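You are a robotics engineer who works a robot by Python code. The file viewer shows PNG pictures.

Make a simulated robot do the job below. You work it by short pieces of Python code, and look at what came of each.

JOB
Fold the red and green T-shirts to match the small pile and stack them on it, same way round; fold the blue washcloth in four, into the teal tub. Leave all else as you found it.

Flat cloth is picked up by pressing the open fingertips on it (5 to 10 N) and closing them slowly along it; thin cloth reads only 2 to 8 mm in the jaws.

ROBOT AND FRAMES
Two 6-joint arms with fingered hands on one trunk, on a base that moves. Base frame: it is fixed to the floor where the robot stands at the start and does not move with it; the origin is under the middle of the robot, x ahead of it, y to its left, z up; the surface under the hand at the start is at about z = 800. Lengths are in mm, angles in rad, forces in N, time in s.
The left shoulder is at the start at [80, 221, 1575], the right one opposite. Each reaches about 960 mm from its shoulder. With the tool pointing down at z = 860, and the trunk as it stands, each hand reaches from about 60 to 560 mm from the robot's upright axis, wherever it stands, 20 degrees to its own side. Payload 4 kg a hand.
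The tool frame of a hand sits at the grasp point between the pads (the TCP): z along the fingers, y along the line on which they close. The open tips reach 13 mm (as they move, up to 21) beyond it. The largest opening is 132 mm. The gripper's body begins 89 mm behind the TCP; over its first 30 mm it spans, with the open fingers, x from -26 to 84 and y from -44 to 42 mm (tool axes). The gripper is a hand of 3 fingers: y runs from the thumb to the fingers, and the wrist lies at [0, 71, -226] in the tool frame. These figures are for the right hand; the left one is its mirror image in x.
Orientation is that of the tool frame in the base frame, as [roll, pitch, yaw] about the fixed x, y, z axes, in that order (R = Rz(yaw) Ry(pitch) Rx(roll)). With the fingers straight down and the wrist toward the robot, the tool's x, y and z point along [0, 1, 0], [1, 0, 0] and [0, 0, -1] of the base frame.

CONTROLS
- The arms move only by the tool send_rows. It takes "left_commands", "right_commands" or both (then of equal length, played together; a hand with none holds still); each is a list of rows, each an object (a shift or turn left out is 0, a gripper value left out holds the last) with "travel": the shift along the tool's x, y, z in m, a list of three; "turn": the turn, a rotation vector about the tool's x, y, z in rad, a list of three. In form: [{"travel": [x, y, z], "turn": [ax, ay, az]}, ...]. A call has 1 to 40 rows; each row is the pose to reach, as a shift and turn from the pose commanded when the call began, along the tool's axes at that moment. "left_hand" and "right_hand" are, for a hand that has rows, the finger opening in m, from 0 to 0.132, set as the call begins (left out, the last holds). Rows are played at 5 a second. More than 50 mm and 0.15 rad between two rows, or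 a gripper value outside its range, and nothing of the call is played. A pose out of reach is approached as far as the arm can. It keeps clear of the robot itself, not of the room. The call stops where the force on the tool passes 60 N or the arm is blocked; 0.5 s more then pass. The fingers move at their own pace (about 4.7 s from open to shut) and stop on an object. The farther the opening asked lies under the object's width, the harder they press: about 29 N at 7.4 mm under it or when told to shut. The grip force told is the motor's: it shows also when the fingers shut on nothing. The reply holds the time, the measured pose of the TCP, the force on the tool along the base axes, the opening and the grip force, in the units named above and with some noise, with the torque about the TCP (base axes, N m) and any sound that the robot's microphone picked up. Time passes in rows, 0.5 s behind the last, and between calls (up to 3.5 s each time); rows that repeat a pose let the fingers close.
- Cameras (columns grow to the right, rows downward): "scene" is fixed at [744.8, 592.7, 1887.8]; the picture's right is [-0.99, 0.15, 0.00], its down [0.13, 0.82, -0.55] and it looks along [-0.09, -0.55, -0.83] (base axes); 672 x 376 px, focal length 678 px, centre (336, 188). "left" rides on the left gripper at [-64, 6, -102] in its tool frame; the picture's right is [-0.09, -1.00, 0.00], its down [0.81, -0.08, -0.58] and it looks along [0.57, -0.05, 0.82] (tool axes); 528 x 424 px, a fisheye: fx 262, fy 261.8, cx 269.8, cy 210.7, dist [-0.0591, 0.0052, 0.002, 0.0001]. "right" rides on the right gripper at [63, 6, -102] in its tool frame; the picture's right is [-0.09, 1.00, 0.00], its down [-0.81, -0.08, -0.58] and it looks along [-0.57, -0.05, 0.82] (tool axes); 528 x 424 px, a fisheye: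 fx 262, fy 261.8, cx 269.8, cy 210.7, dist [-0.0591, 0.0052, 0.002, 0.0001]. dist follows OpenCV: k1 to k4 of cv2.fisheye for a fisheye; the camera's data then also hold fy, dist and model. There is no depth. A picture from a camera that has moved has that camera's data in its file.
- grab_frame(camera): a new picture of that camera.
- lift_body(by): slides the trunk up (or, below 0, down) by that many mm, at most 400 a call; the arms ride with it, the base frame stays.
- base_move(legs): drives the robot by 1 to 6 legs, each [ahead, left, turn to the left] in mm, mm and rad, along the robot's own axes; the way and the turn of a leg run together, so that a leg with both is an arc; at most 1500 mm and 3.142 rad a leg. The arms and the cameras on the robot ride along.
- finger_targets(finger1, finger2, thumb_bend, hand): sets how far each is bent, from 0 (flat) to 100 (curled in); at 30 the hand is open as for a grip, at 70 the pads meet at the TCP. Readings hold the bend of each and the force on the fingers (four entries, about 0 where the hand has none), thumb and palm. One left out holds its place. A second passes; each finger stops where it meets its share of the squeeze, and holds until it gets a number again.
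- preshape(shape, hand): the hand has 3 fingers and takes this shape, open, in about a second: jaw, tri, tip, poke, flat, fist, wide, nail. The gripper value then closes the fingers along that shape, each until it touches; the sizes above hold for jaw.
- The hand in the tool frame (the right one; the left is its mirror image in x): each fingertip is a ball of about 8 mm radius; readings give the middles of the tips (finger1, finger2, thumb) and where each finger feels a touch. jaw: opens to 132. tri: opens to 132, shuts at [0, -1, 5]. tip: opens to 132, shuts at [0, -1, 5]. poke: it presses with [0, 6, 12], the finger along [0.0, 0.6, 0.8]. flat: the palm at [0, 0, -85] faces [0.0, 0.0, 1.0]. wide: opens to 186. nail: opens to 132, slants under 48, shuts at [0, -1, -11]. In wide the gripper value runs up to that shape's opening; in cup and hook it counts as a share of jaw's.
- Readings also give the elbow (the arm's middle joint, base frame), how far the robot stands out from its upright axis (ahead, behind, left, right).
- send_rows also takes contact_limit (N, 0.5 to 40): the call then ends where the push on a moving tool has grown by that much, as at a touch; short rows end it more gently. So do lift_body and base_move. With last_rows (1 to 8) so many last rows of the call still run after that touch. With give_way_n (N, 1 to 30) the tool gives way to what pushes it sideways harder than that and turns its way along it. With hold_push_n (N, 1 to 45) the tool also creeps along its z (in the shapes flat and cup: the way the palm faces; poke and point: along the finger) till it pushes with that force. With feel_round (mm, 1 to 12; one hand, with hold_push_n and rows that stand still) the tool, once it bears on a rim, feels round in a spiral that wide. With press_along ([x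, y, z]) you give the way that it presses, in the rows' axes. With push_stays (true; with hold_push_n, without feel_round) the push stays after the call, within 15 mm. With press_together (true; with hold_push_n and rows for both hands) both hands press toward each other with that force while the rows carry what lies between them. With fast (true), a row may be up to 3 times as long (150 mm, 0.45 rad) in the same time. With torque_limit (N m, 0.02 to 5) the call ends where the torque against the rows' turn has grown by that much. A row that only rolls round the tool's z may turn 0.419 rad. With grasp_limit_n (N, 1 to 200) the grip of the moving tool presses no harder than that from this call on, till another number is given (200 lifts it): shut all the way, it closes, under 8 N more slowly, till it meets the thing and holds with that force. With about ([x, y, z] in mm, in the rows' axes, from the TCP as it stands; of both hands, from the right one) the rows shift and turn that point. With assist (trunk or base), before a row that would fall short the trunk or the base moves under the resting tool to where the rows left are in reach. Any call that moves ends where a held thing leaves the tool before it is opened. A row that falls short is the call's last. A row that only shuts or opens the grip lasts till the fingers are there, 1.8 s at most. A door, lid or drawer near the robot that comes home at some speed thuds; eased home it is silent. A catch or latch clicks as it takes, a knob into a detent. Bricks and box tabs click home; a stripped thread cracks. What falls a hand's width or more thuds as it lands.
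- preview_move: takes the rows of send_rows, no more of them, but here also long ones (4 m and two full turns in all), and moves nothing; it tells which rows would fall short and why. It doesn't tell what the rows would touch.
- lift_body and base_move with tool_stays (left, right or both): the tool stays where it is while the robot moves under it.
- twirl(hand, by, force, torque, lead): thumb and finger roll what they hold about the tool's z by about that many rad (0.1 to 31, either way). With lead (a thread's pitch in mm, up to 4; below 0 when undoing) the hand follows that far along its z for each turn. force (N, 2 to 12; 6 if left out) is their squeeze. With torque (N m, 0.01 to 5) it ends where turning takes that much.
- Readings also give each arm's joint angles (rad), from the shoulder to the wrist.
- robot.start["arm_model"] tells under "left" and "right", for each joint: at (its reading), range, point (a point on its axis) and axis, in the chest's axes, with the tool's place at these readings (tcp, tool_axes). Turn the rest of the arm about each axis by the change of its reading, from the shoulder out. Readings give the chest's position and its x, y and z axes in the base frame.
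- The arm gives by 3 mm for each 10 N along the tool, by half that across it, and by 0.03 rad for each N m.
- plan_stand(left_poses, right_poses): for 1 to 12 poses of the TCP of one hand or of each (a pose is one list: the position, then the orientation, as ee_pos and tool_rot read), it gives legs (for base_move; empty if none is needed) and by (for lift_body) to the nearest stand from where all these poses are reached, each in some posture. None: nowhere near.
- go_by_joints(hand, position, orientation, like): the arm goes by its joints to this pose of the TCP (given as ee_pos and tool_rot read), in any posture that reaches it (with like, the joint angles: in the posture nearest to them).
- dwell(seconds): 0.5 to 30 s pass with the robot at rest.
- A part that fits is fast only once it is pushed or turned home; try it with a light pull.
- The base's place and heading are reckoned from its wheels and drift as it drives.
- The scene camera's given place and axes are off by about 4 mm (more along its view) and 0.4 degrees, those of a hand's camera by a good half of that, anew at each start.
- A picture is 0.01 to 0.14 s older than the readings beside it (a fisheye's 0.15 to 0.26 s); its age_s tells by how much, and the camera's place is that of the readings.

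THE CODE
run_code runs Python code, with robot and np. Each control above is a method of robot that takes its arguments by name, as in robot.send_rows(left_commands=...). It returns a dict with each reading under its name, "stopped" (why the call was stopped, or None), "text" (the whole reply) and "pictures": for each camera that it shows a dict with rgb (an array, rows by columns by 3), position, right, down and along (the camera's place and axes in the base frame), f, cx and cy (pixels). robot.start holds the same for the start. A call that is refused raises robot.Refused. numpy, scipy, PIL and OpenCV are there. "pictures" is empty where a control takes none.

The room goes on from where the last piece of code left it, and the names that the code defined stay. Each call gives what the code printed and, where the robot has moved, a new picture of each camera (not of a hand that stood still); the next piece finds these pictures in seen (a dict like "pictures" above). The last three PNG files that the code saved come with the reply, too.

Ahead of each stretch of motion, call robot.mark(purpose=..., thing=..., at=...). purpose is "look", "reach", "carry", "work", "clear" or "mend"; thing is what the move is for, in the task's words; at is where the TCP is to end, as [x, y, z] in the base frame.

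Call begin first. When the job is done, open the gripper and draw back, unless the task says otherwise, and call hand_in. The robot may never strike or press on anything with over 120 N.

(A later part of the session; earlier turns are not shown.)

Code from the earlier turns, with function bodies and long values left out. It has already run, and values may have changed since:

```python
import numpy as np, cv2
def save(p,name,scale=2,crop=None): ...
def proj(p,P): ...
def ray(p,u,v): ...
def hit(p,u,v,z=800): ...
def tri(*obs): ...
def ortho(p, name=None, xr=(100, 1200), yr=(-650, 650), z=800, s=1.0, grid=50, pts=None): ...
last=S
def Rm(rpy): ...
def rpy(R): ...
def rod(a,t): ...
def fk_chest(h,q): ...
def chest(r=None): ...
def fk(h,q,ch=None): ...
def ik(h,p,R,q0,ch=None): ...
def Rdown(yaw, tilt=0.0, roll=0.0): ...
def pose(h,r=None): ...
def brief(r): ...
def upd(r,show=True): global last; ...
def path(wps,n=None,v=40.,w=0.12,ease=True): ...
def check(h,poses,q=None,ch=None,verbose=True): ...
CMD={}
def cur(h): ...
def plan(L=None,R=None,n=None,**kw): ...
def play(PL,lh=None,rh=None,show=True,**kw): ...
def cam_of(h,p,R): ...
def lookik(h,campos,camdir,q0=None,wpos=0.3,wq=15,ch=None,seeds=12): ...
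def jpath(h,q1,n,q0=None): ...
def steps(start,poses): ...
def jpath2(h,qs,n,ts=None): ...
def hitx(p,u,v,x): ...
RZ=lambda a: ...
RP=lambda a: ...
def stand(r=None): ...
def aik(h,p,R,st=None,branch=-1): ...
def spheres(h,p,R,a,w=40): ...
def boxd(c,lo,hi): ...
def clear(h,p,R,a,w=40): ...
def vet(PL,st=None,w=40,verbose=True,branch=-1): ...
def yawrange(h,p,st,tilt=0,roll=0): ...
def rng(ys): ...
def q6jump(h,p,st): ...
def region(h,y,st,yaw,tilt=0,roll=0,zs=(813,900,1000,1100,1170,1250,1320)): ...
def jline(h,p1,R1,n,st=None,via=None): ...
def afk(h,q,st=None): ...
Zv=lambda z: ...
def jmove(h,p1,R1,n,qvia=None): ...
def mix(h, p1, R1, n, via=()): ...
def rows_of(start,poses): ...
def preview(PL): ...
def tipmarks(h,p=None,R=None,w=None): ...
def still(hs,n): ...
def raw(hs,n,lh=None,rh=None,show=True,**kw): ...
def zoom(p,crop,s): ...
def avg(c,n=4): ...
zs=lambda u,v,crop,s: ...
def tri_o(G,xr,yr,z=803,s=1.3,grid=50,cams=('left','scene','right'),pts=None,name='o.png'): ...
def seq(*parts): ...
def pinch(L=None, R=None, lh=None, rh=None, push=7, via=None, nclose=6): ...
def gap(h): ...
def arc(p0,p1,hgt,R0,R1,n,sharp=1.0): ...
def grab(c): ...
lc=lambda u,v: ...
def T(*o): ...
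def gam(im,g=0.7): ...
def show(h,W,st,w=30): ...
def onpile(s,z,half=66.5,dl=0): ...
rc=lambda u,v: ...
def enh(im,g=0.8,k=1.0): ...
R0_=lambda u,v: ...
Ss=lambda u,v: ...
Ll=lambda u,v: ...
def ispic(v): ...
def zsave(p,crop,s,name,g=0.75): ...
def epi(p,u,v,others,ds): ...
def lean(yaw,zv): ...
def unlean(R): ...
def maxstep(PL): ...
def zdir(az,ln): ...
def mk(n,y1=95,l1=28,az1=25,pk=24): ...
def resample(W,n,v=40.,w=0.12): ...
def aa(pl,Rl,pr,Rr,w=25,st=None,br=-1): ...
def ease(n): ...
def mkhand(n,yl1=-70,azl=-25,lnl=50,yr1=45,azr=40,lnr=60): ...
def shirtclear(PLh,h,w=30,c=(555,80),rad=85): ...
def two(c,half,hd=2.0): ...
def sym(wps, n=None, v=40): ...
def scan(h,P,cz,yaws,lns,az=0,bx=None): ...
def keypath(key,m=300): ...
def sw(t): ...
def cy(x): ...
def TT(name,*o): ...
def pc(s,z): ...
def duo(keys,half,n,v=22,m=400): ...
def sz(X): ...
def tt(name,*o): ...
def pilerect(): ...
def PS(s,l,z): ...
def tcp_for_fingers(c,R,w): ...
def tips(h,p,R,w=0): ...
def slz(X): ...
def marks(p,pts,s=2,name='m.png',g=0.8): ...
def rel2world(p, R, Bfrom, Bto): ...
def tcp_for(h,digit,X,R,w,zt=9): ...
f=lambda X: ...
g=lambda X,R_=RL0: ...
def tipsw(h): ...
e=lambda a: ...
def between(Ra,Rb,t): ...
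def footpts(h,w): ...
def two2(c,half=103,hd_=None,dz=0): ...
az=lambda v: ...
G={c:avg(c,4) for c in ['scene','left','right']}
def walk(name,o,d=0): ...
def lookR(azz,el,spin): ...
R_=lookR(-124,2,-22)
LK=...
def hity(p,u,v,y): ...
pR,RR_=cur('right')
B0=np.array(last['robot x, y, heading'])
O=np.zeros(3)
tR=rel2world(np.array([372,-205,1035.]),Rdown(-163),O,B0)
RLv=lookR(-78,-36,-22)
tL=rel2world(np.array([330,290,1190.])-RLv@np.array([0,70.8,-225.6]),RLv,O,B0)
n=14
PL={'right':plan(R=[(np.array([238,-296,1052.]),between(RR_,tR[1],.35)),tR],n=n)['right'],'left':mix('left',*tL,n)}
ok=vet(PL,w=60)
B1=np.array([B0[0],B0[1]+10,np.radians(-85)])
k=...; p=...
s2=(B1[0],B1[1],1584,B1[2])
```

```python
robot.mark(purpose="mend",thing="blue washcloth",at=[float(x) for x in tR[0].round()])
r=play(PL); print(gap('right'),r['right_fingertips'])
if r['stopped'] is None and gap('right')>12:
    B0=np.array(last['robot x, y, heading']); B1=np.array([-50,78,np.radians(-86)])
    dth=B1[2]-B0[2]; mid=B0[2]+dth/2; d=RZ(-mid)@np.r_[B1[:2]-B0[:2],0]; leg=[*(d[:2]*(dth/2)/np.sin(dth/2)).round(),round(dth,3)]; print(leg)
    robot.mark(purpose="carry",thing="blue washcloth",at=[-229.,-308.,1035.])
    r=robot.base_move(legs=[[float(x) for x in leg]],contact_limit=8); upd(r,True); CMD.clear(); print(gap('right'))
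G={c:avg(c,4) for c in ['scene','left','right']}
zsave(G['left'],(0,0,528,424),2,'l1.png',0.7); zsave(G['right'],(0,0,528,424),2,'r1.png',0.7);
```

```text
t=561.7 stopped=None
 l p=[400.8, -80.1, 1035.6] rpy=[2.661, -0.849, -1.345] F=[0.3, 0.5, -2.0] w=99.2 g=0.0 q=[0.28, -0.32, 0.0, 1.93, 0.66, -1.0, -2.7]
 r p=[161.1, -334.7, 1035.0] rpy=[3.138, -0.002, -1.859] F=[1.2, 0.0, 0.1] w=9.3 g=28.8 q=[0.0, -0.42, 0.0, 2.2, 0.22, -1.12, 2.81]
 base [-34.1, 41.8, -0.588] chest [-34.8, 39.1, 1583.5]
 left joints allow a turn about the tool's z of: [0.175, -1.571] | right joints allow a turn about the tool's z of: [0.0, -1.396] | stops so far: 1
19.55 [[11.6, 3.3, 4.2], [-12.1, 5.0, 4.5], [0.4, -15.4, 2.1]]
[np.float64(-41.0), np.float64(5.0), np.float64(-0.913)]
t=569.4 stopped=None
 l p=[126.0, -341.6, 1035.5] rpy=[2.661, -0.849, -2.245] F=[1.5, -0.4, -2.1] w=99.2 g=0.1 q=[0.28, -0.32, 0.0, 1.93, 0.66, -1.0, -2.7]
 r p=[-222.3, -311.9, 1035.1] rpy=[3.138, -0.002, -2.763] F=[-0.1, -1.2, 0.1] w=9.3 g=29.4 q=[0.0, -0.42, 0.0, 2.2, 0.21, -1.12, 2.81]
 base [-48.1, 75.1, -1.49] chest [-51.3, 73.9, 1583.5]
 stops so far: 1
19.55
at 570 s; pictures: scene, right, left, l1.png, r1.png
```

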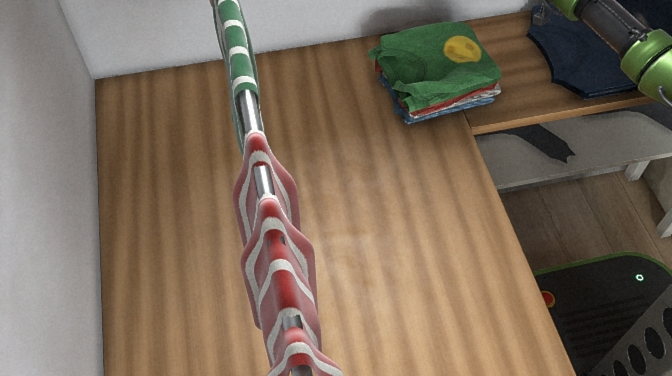

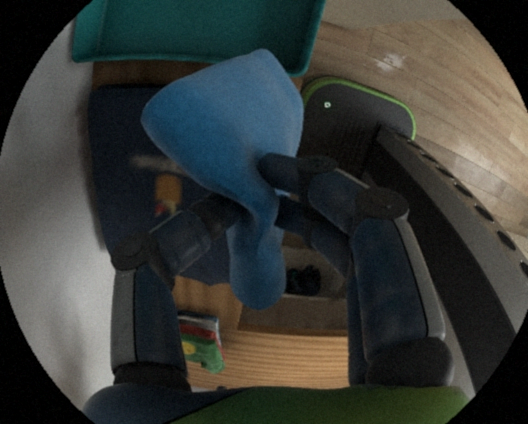

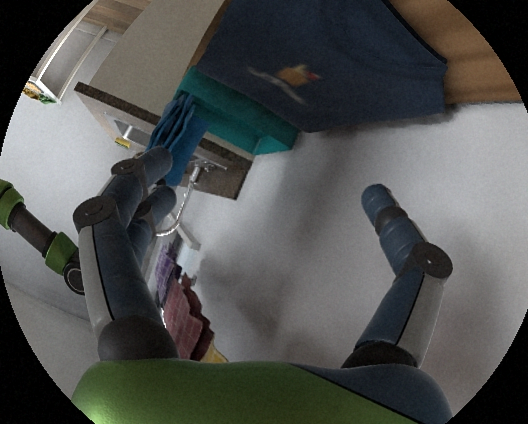

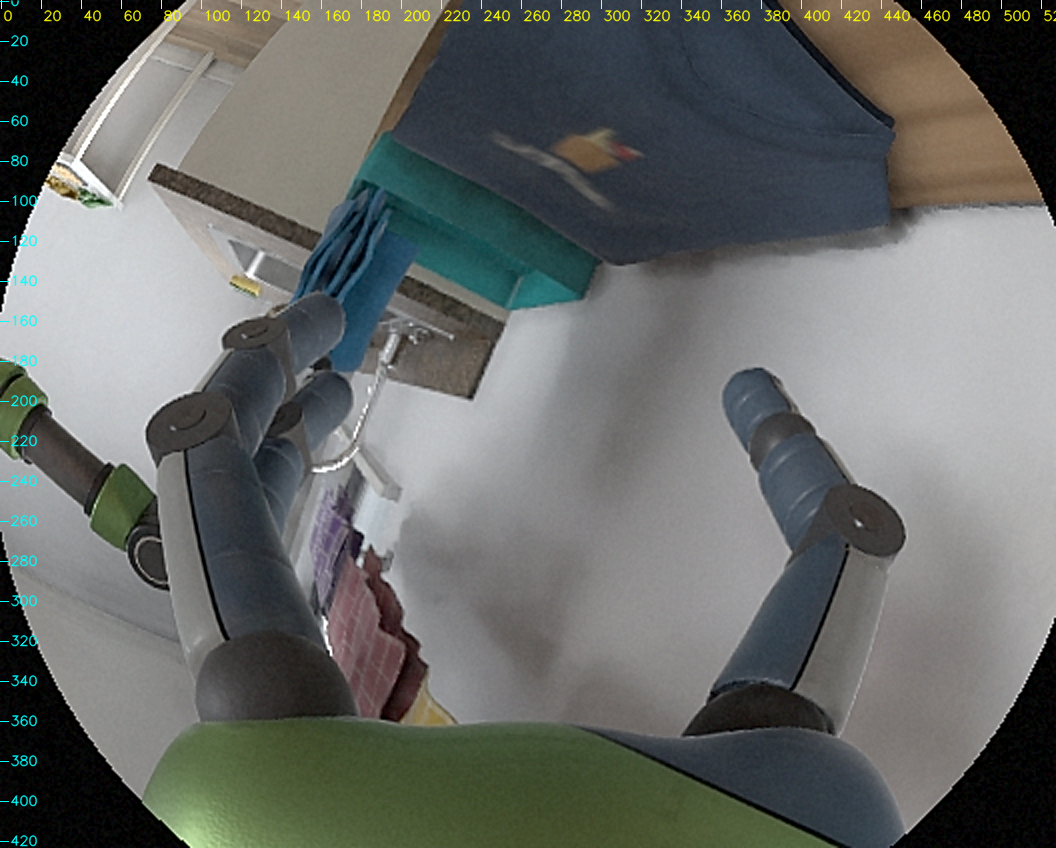

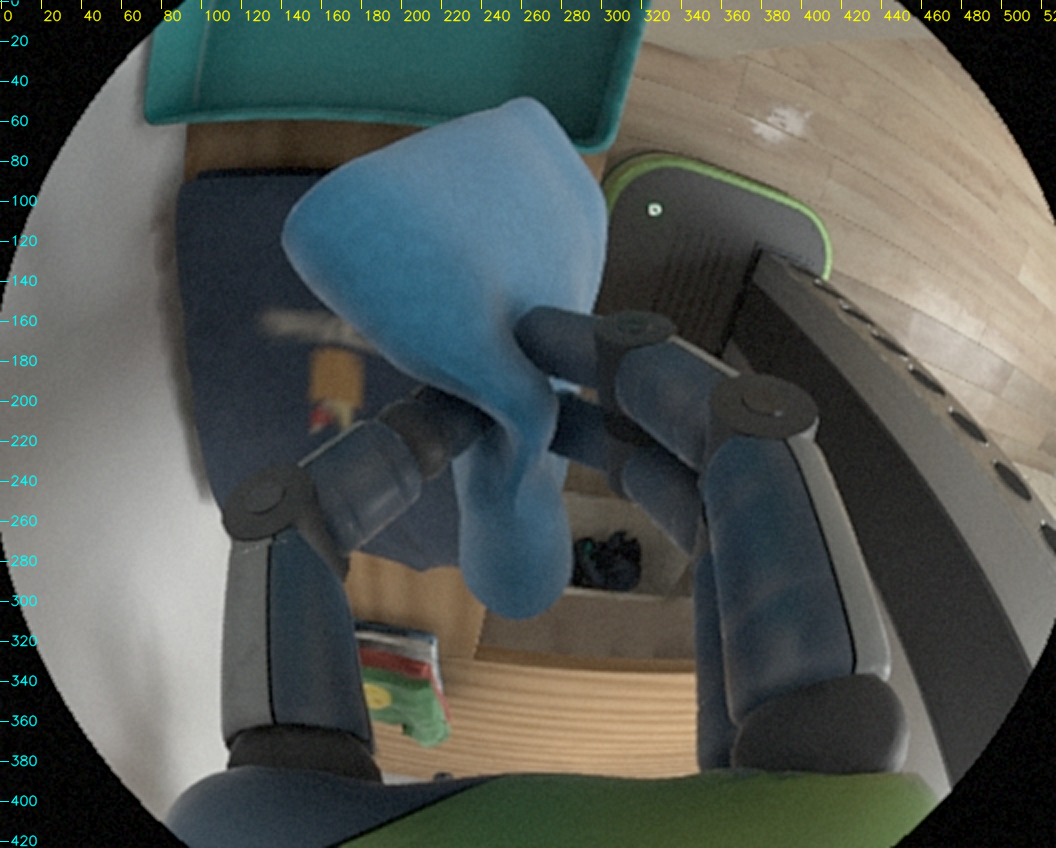

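```python
L3=avg('left',8); R3=avg('right',8)
zsave(L3,(140,50,310,200),6,'l1.png',0.55); zsave(R3,(60,0,340,110),4,'r1.png',0.6); zsave(L3,(130,200,260,365),6,'l2.png',0.6)
print('rim wall/+x',tri((L3,291.5,149),(R3,72.5,60)))
for z in (868,880,895): print(z,'R',hit(R3,72.5,60,z).round(),hit(R3,304,75,z).round(),hit(R3,324,0,z).round(),'L',hit(L3,291.5,149,z).round(),hit(L3,253,154,z).round())
```

```text
rim wall/+x (array([-253.21321017, -575.23055667,  865.06301293]), [np.float64(1.064234967161376), np.float64(1.06423496716109)])
868 R [-253. -574.  868.] [-273. -290.  868.] [-362. -296.  868.] L [-244. -569.  868.] [-442. -576.  868.]
880 R [-255. -563.  880.] [-273. -292.  880.] [-359. -298.  880.] L [-213. -550.  880.] [-398. -556.  880.]
895 R [-256. -549.  895.] [-274. -294.  895.] [-354. -299.  895.] L [-174. -526.  895.] [-342. -532.  895.]
at 570 s; pictures: l1.png, r1.png, l2.png
```

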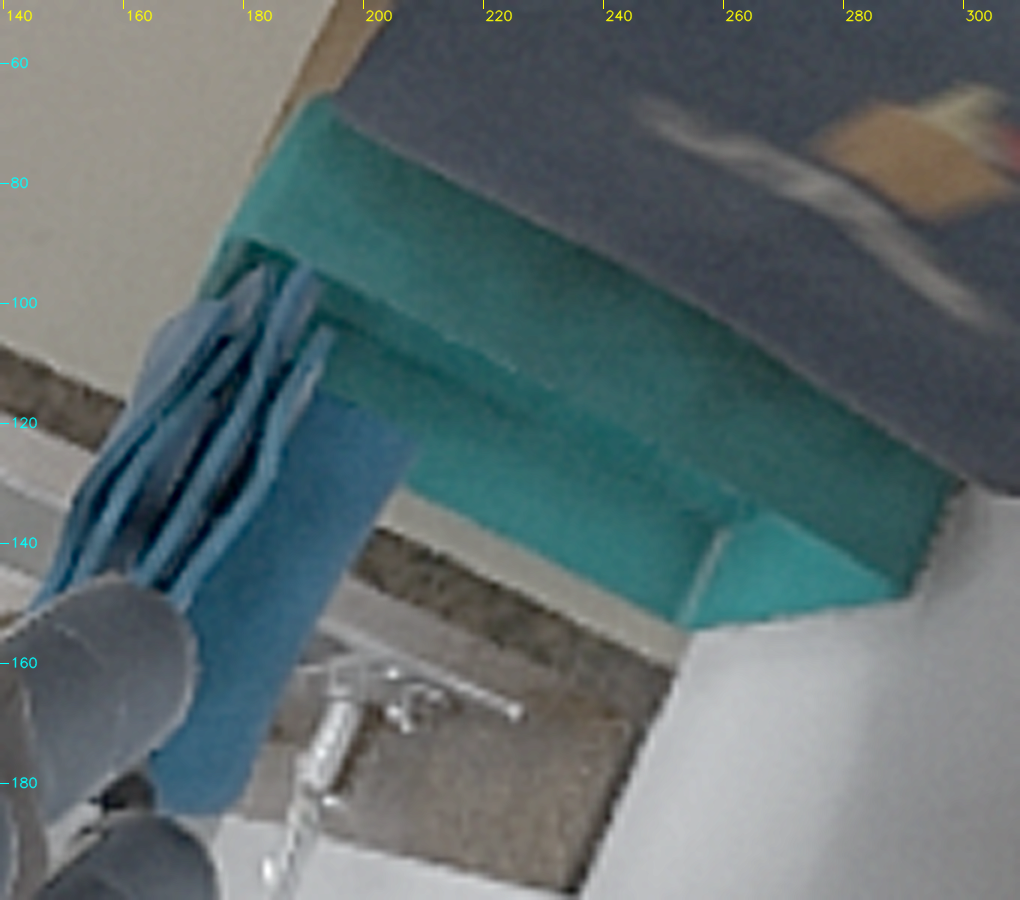

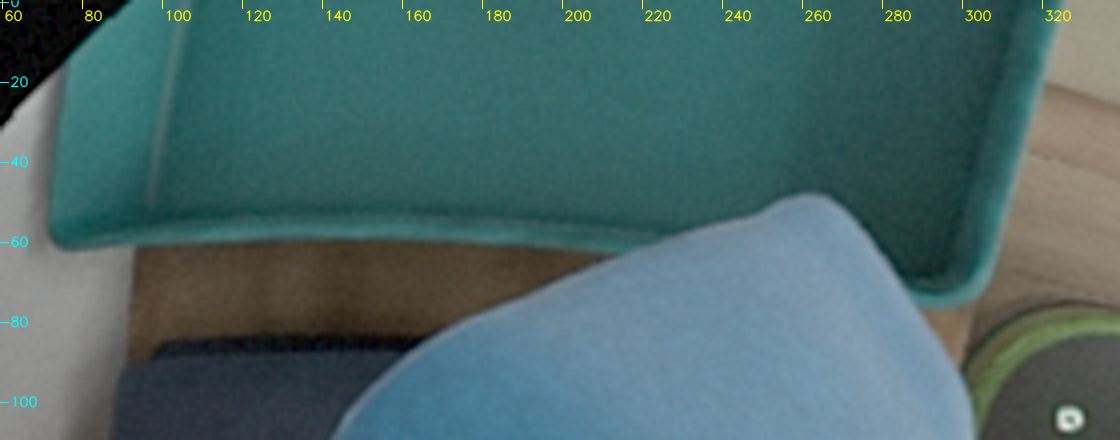

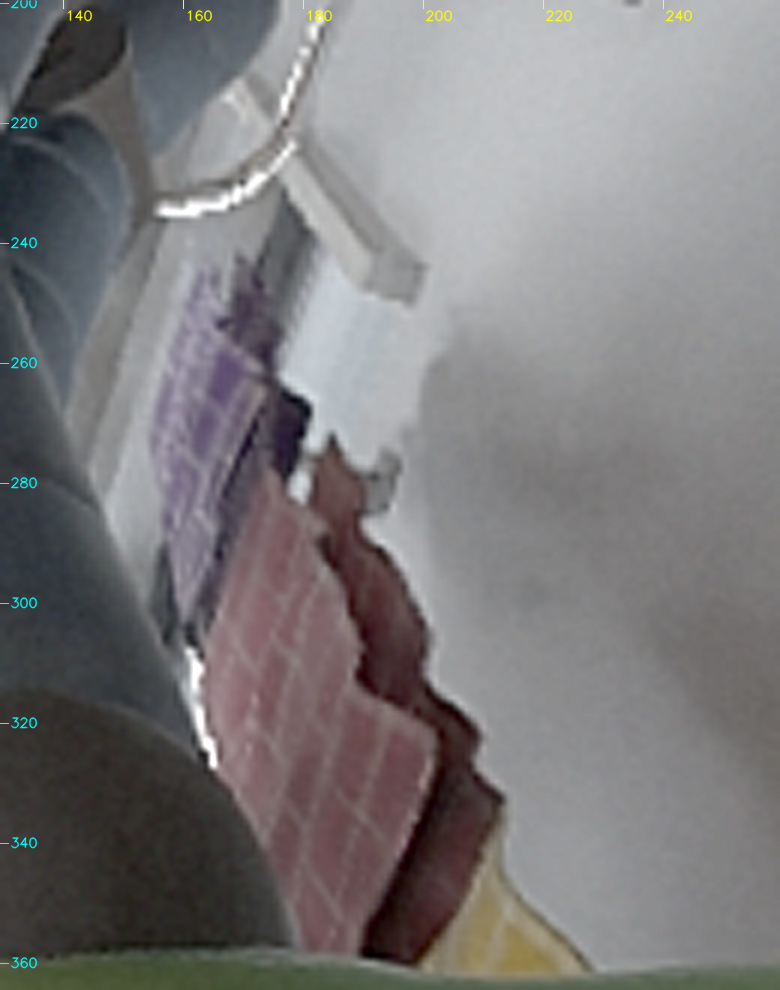

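```python
print('pink l',tri((L3,174,278),(LK,176,46)),tri((L3,185,272),(LK,176,46))); print('pink r',tri((L3,202,322),(LK,227,78)),tri((L3,213,333),(LK,227,78)))
print('tub -x/wall',hit(L3,253,154,865).round(),'floor line',hit(R3,98,50,803).round(),hit(R3,104,0,803).round(),hit(L3,260,138,803).round())
ut=e(-86); vt=e(4); TC=np.array([-363,-439.5,0.])
def TS(s,z,l=0): return TC+ut*(s-136)+vt*l+Zv(z)
RT=Rdown(94); CMD.clear(); pR,RR_=cur('right'); st=stand()
PL=plan(R=[(TS(30,1022,50),between(RR_,RT,.7)),(TS(48,1004),RT)],n=8)
vet(PL,w=10); print(maxstep(PL))
for p,R in PL['right'][-1:]+[(TS(s,z),RT) for s,z in ((50,945),(72,914),(120,895),(165,862),(195,830))]:
    k=aik('right',p,R); sp=spheres('right',p,R,k,10); hi=[c_[1]-rr for c_,rr in sp if c_[2]+rr>1170]
    print(p.round(),'mg %.2f D %.0f'%(k['mg'],k['D']),'min y above 1170: %.0f'%min(hi),'min y %.0f'%min(c_[1]-rr for c_,rr in sp),'min x %.0f'%min(c_[0]-rr for c_,rr in sp))
```

```text
pink l (array([-240.88782529, -428.19283393, 1204.93610111]), [np.float64(2.8355352618775855), np.float64(2.8355352618777157)]) (array([-300.13094719, -469.14773907, 1209.51681347]), [np.float64(2.732345132879897), np.float64(2.7323451328797166)])
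pink r (array([ -42.61087555, -426.1479905 , 1203.41855543]), [np.float64(12.830505702335666), np.float64(12.830505702335303)]) (array([ -57.49678339, -451.38925401, 1216.40804372]), [np.float64(4.126840448944596), np.float64(4.126840448944407)])
tub -x/wall [-453. -581.  865.] floor line [-261. -579.  803.] [-343. -590.  803.] [-476. -591.  803.]
right n 8 margin 0.21 (row 0 joint 6) Dmax 454 jump 0.08 {'towel': 895, 'wallR': 179, 'wallF': 1234, 'counter': 511, 'table': 214} qend [ 0.47 -0.26  1.99  0.32 -1.11  2.63]
 arm-arm 239 at row 5
{'right': (np.float64(23.9), 0.051)}
[-369. -352. 1004.] mg 0.37 D 454 min y above 1170: -389 min y -395 min x -454
[-369. -354.  945.] mg 0.43 D 502 min y above 1170: -345 min y -397 min x -454
[-367. -376.  914.] mg 0.43 D 539 min y above 1170: -367 min y -419 min x -453
[-364. -424.  895.] mg 0.39 D 581 min y above 1170: -415 min y -466 min x -449
[-361. -468.  862.] mg 0.39 D 633 min y above 1170: -346 min y -511 min x -446
[-359. -498.  830.] mg 0.45 D 675 min y above 1170: -335 min y -541 min x -444
at 570 s; pictures: none, as the robot has not moved
```

```python
robot.mark(purpose="carry",thing="blue washcloth",at=[float(x) for x in TS(195,830).round()])
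r=play(PL); print(gap('right'))
L3=avg('left',6); R3=avg('right',6)
rim=[(TC+ut*a+vt*b+Zv(865),(255,255,0)) for a in np.linspace(-143,143,11) for b in (-100,100)]+[(TC+ut*a+vt*b+Zv(865),(255,255,0)) for a in (-143,143) for b in np.linspace(-100,100,9)]
marks(R3,rim,2,'r1.png',0.65); zsave(L3,(140,50,310,200),6,'l1.png',0.55);
```

```text
t=572.0 stopped=None
 l p=[125.9, -341.7, 1035.5] rpy=[2.661, -0.849, -2.245] F=[1.4, -0.6, -2.1] w=99.2 g=0.1 q=[0.28, -0.32, 0.0, 1.93, 0.66, -1.0, -2.7]
 r p=[-369.7, -351.3, 1003.7] rpy=[3.14, -0.004, -3.068] F=[0.1, -0.9, 0.6] w=9.3 g=28.8 q=[0.48, -0.27, 0.0, 2.0, 0.33, -1.11, 2.62]
 base [-48.1, 75.2, -1.49] chest [-51.5, 73.8, 1583.5]
 right joints allow a turn about the tool's z of: [0.175, -1.396] | stops so far: 1
19.55
at 573 s; pictures: scene, right, r1.png, l1.png
```

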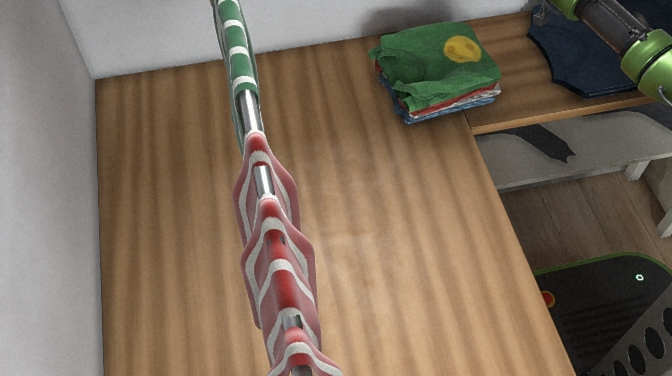

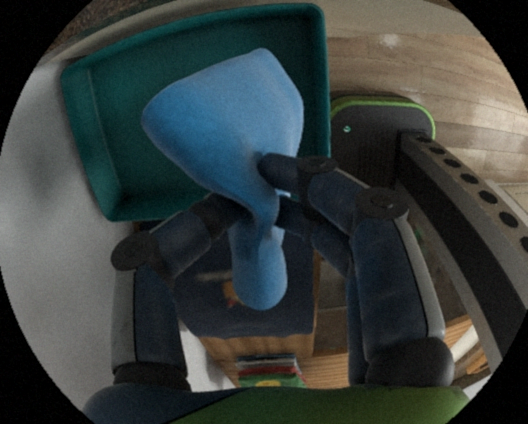

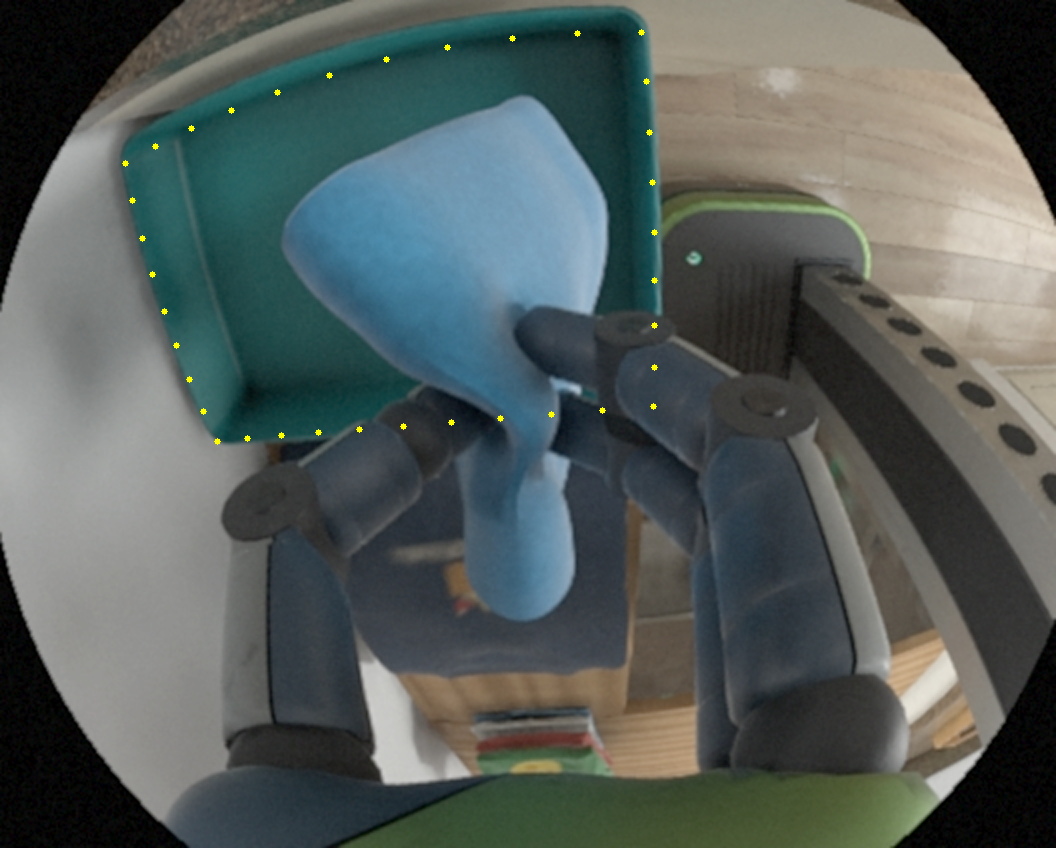

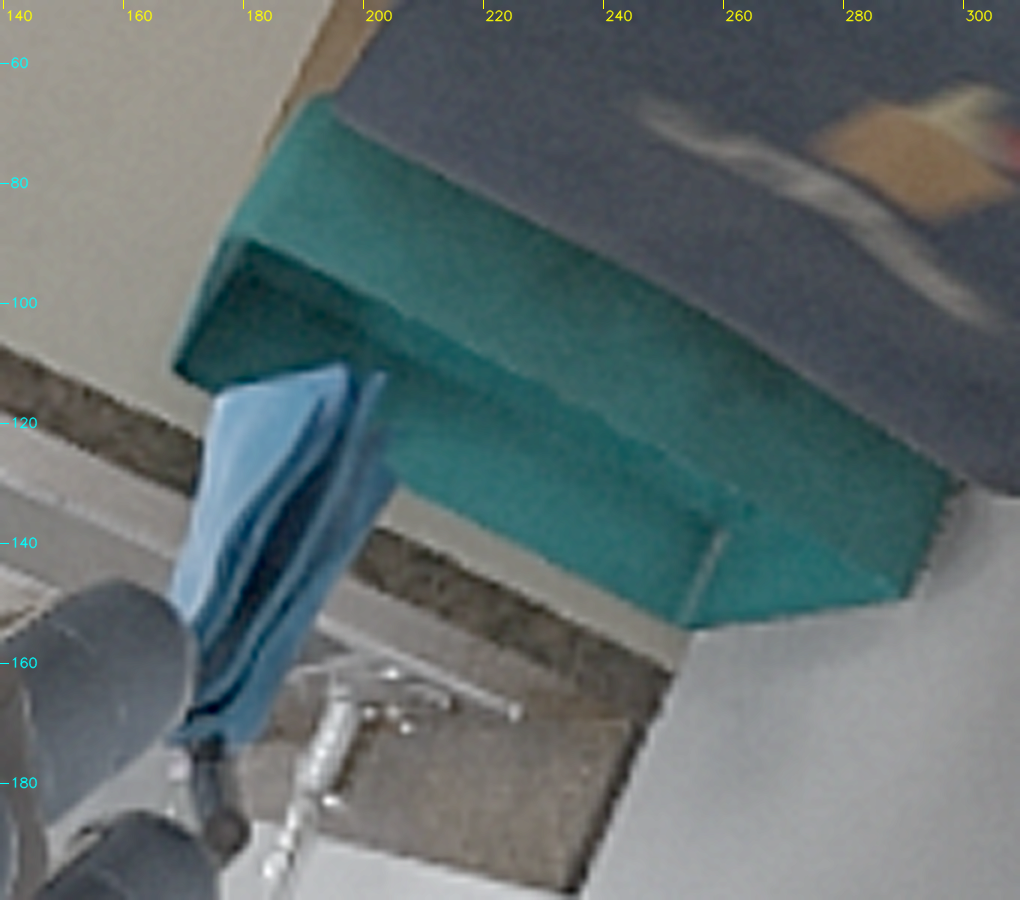

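```python
W=[(TS(50,950,-3),Rdown(94)),(TS(72,915,-5),Rdown(94,1)),(TS(120,892,-5),Rdown(94,3)),(TS(162,862,-5),Rdown(94,7)),(TS(190,835,-5),Rdown(94,11))]
PL=plan(R=W,n=19); ok=vet(PL,w=10); print(maxstep(PL))
worst=[]
for p,R in PL['right']:
    k=aik('right',p,R); sp=spheres('right',p,R,k,10)
    worst.append(min(boxd(c_,(-700,-480,1200),(200,-425,1330))-rr for c_,rr in sp))
print('towel gap',np.round(worst))
if ok and min(worst)>15:
    r=play(PL); print(gap('right'))
    L3=avg('left',6); R3=avg('right',6); zsave(R3,(0,0,528,424),2,'r1.png',0.65); zsave(L3,(140,50,310,200),6,'l1.png',0.55);
```

```text
right n 19 margin 0.29 (row 18 joint 6) Dmax 690 jump 0.11 {'towel': 899, 'wallR': 17, 'wallF': 1238, 'counter': 533, 'table': 43} qend [ 0.3   0.35  0.8   0.22 -0.68  2.71]
 arm-arm 244 at row 0
{'right': (np.float64(14.6), 0.024)}
towel gap [61. 70. 75. 80. 81. 78. 72. 66. 57. 48. 40. 36. 34. 35. 40. 48. 54. 49.
 45.]
t=577.6 stopped=None
 l p=[125.7, -341.7, 1035.6] rpy=[2.661, -0.849, -2.245] F=[1.5, -0.4, -1.9] w=99.2 g=0.0 q=[0.28, -0.32, 0.0, 1.93, 0.66, -1.0, -2.7]
 r p=[-364.2, -493.3, 834.9] rpy=[2.95, 0.002, -3.074] F=[-0.4, 0.4, 0.8] w=9.3 g=29.2 q=[0.3, 0.32, 0.0, 0.84, 0.22, -0.69, 2.71]
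 base [-48.1, 75.2, -1.49] chest [-51.6, 72.6, 1583.5]
 right joints allow a turn about the tool's z of: [0.175, -0.873] | stops so far: 1
18.25
at 578 s; pictures: scene, right, r1.png, l1.png
```

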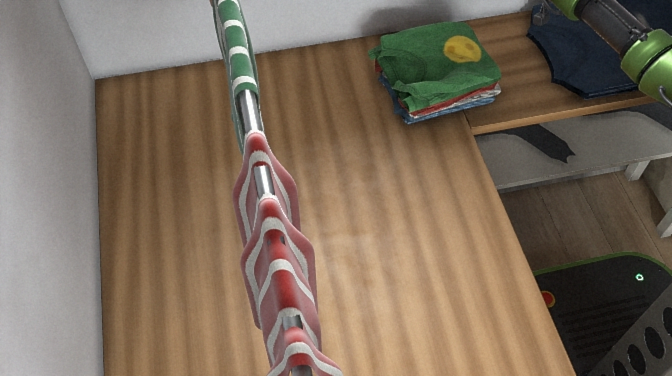

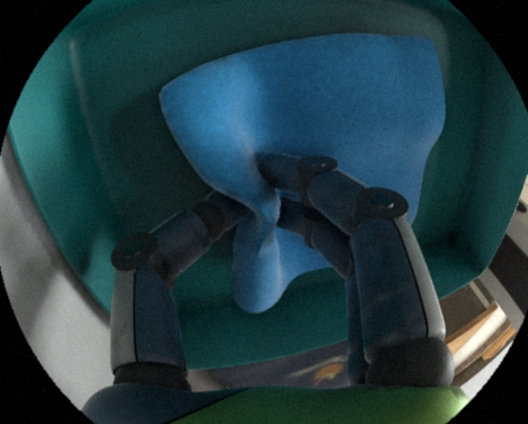

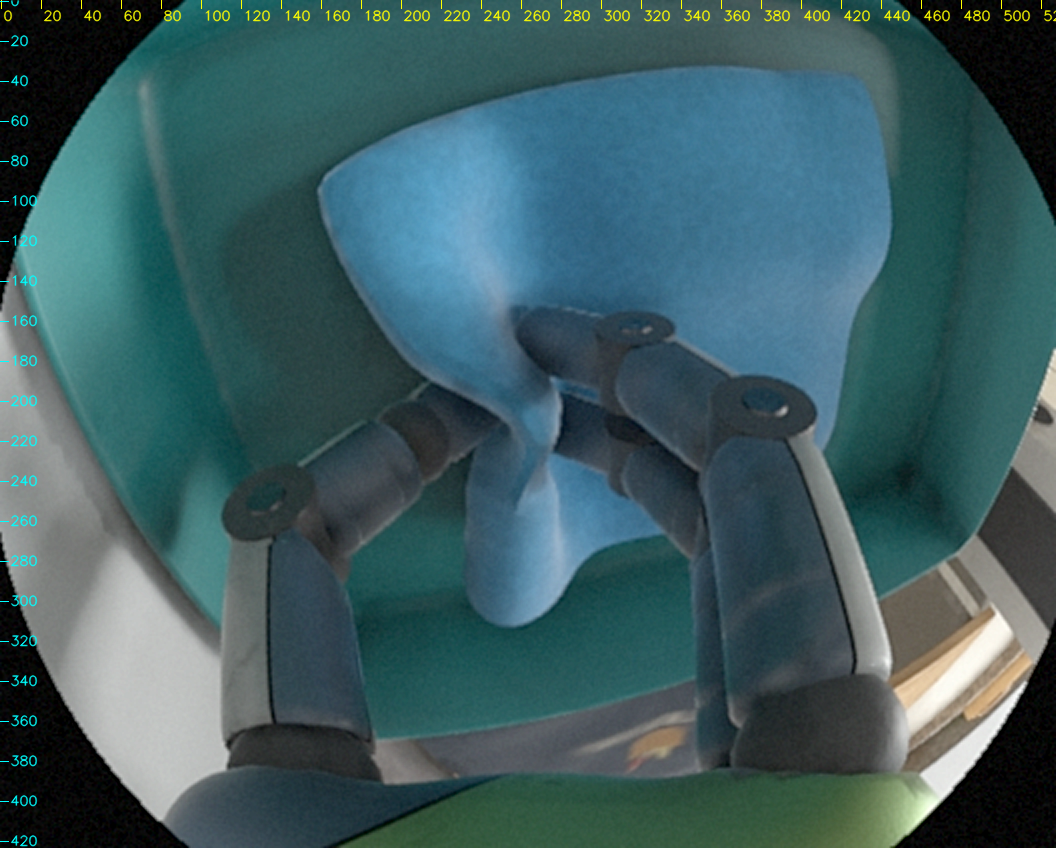

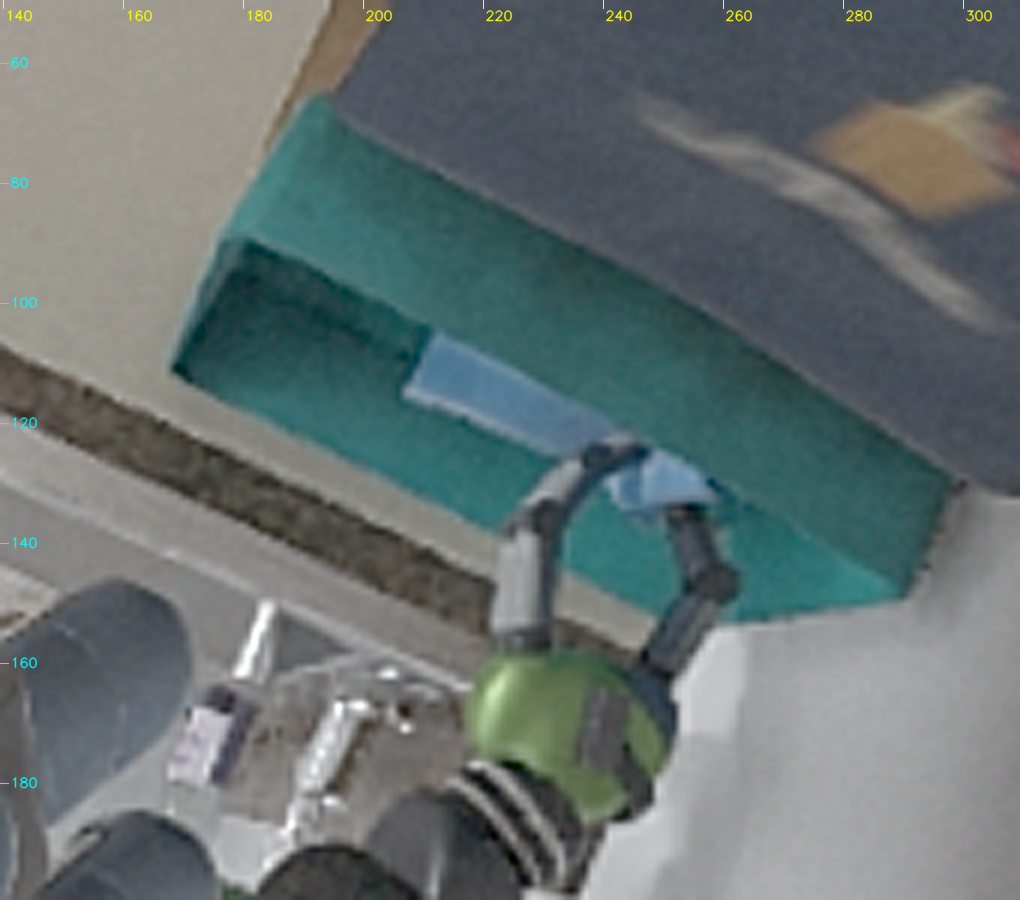

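```python
pR,RR_=cur('right')
first=[(pR+Zv(z),RR_) for z in (0,0,0,1,2,4,8)]
CMD['right']=first[-1]
Pb=plan(R=[(TS(190,875,-5),Rdown(94,4)),(TS(160,905,-3),Rdown(94,-8)),(TS(90,965,0),Rdown(94,-16))],n=11)
CMD['right']=(pR,RR_)
PL={'right':first+Pb['right']}; ok=vet(PL,w=66); print(maxstep(PL))
worst=[]
for p,R in PL['right']:
    k=aik('right',p,R); sp=spheres('right',p,R,k,66)
    worst.append(min(boxd(c_,(-700,-480,1200),(200,-425,1330))-rr for c_,rr in sp))
print('towel gap',np.round(worst))
if ok and min(worst)>15:
    robot.mark(purpose="clear",thing="blue washcloth",at=[float(x) for x in TS(90,965).round()])
    r=play(PL,rh=66)
    L3=avg('left',6); R3=avg('right',6); zsave(R3,(0,0,528,424),2,'r1.png',0.65); zsave(L3,(140,50,310,200),6,'l1.png',0.55);
```

```text
right n 18 margin 0.28 (row 6 joint 6) Dmax 689 jump 0.12 {'towel': 891, 'wallR': 0, 'wallF': 1231, 'counter': 524, 'table': 43} qend [ 0.5  -0.29  1.83  0.63 -0.72  2.35]
 arm-arm 236 at row 17
{'right': (np.float64(22.1), 0.063)}
towel gap [45. 45. 45. 45. 44. 44. 42. 45. 40. 30. 26. 31. 41. 49. 61. 77. 86. 87.]
t=582.4 stopped=None
 l p=[126.0, -341.6, 1035.5] rpy=[2.661, -0.849, -2.245] F=[1.5, -0.4, -2.0] w=99.2 g=0.0 q=[0.28, -0.32, 0.0, 1.93, 0.66, -1.0, -2.7]
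 r p=[-365.8, -393.6, 965.2] rpy=[-2.861, 0.0, -3.075] F=[-0.5, -1.7, 0.4] w=65.8 g=0.0 q=[0.51, -0.3, 0.0, 1.83, 0.64, -0.72, 2.34]
 base [-48.1, 75.2, -1.49] chest [-51.4, 73.9, 1583.5]
 right joints allow a turn about the tool's z of: [0.349, -2.094] | stops so far: 1
at 582 s; pictures: scene, right, r1.png, l1.png
```

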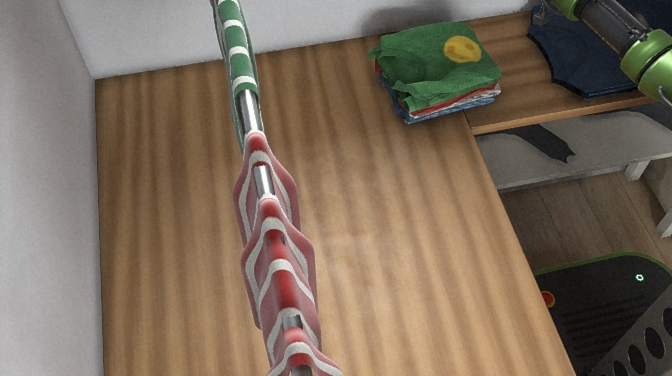

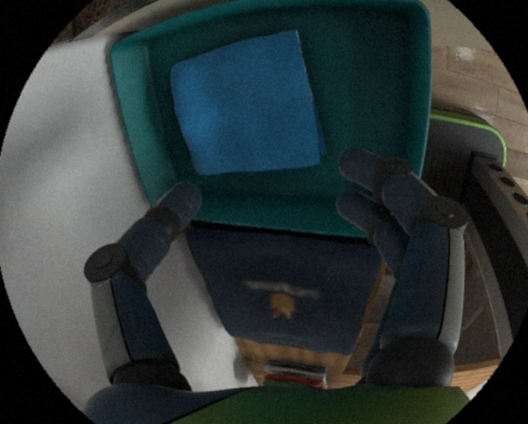

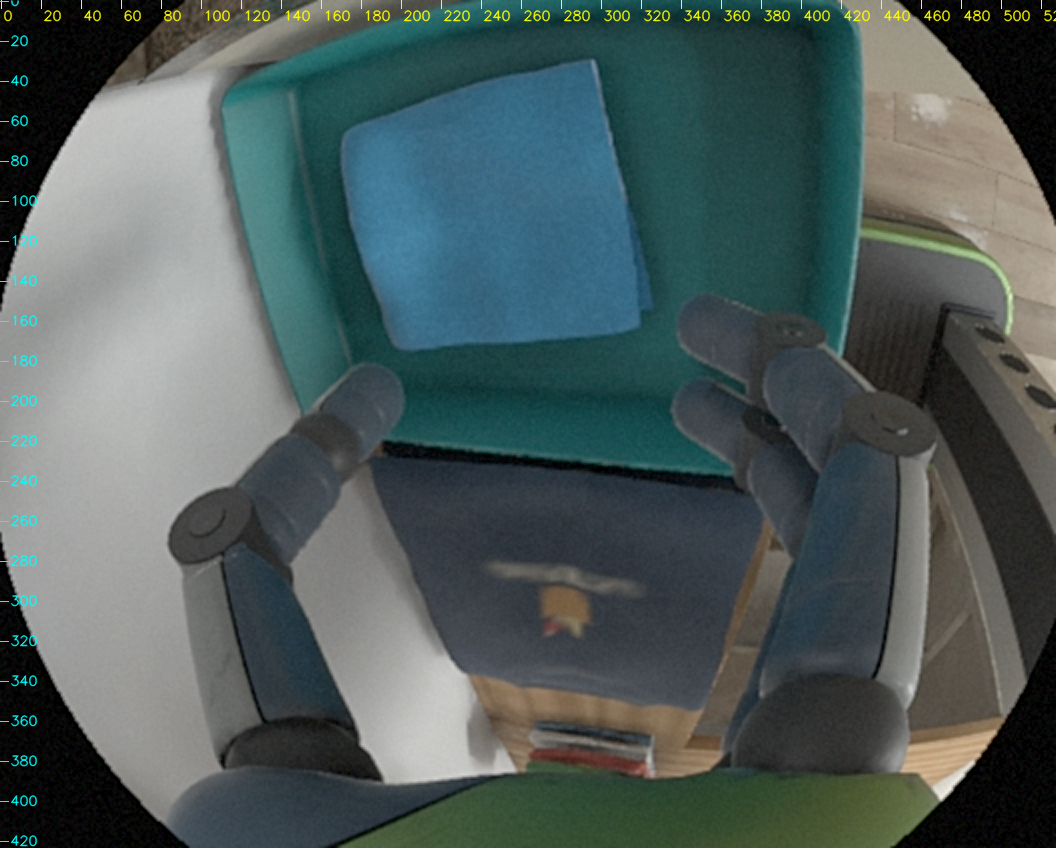

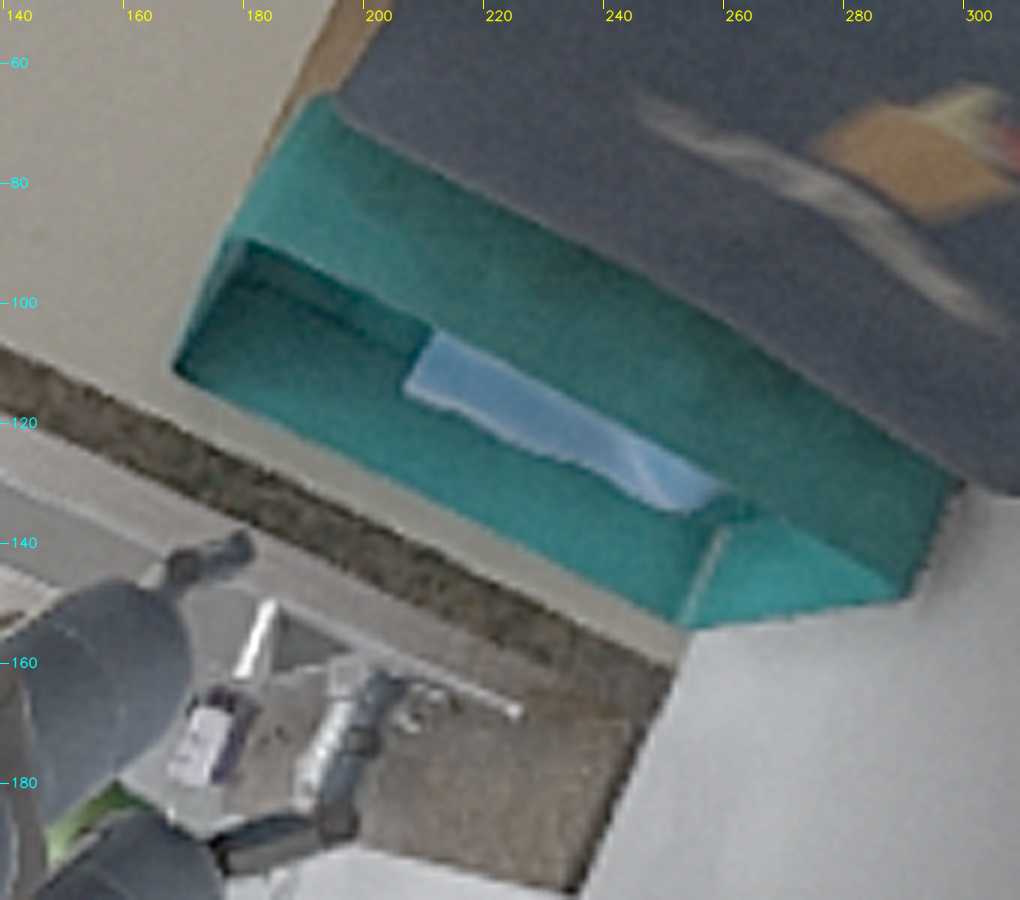

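```python
cs=[hit(R3,u,v,820) for u,v in ((171,66),(297,30),(319,163),(197,174))]
print('washcloth',[c.round().tolist() for c in cs],'sides',[round(np.linalg.norm(cs[i]-cs[i-1])) for i in range(4)])
CMD.clear(); pL,RL_=cur('left'); pR,RR_=cur('right')
tRr=(np.array([-380,-275,1010.]),Rdown(92,-10)); tLr=(pL+np.array([45,95,25]),RL_)
PL=plan(L=[tLr],R=[tRr],n=8); ok=vet(PL,w=100); print(maxstep(PL))
if ok:
    robot.mark(purpose="clear",thing="teal tub",at=[float(x) for x in tRr[0]])
    r=play(PL,rh=100)
G={c:avg(c,6) for c in ['scene','left','right']}
zsave(G['scene'],(355,5,520,135),7,'z1.png',0.7); zsave(G['left'],(0,0,528,424),2,'l1.png',0.65); zsave(G['right'],(0,0,528,424),2,'r1.png',0.65);
```

```text
washcloth [[-425.0, -546.0, 820.0], [-451.0, -407.0, 820.0], [-317.0, -384.0, 820.0], [-287.0, -531.0, 820.0]] sides [139, 141, 136, 150]
left n 8 margin 0.02 (row 7 joint 6) Dmax 471 jump 0.06 {'towel': 363, 'wallR': 141, 'wallF': 705, 'counter': 390, 'table': 181} qend [ 0.65 -0.47  2.1   0.8  -1.27 -2.98]
right n 8 margin 0.42 (row 7 joint 3) Dmax 493 jump 0.05 {'towel': 823, 'wallR': 116, 'wallF': 1161, 'counter': 471, 'table': 175} qend [ 0.75 -0.52  2.15  0.64 -0.99  2.25]
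 arm-arm 104 at row 7
{'left': (np.float64(16.4), 0.0), 'right': (np.float64(19.3), 0.017)}
at 582 s; pictures: z1.png, l1.png, r1.png
```

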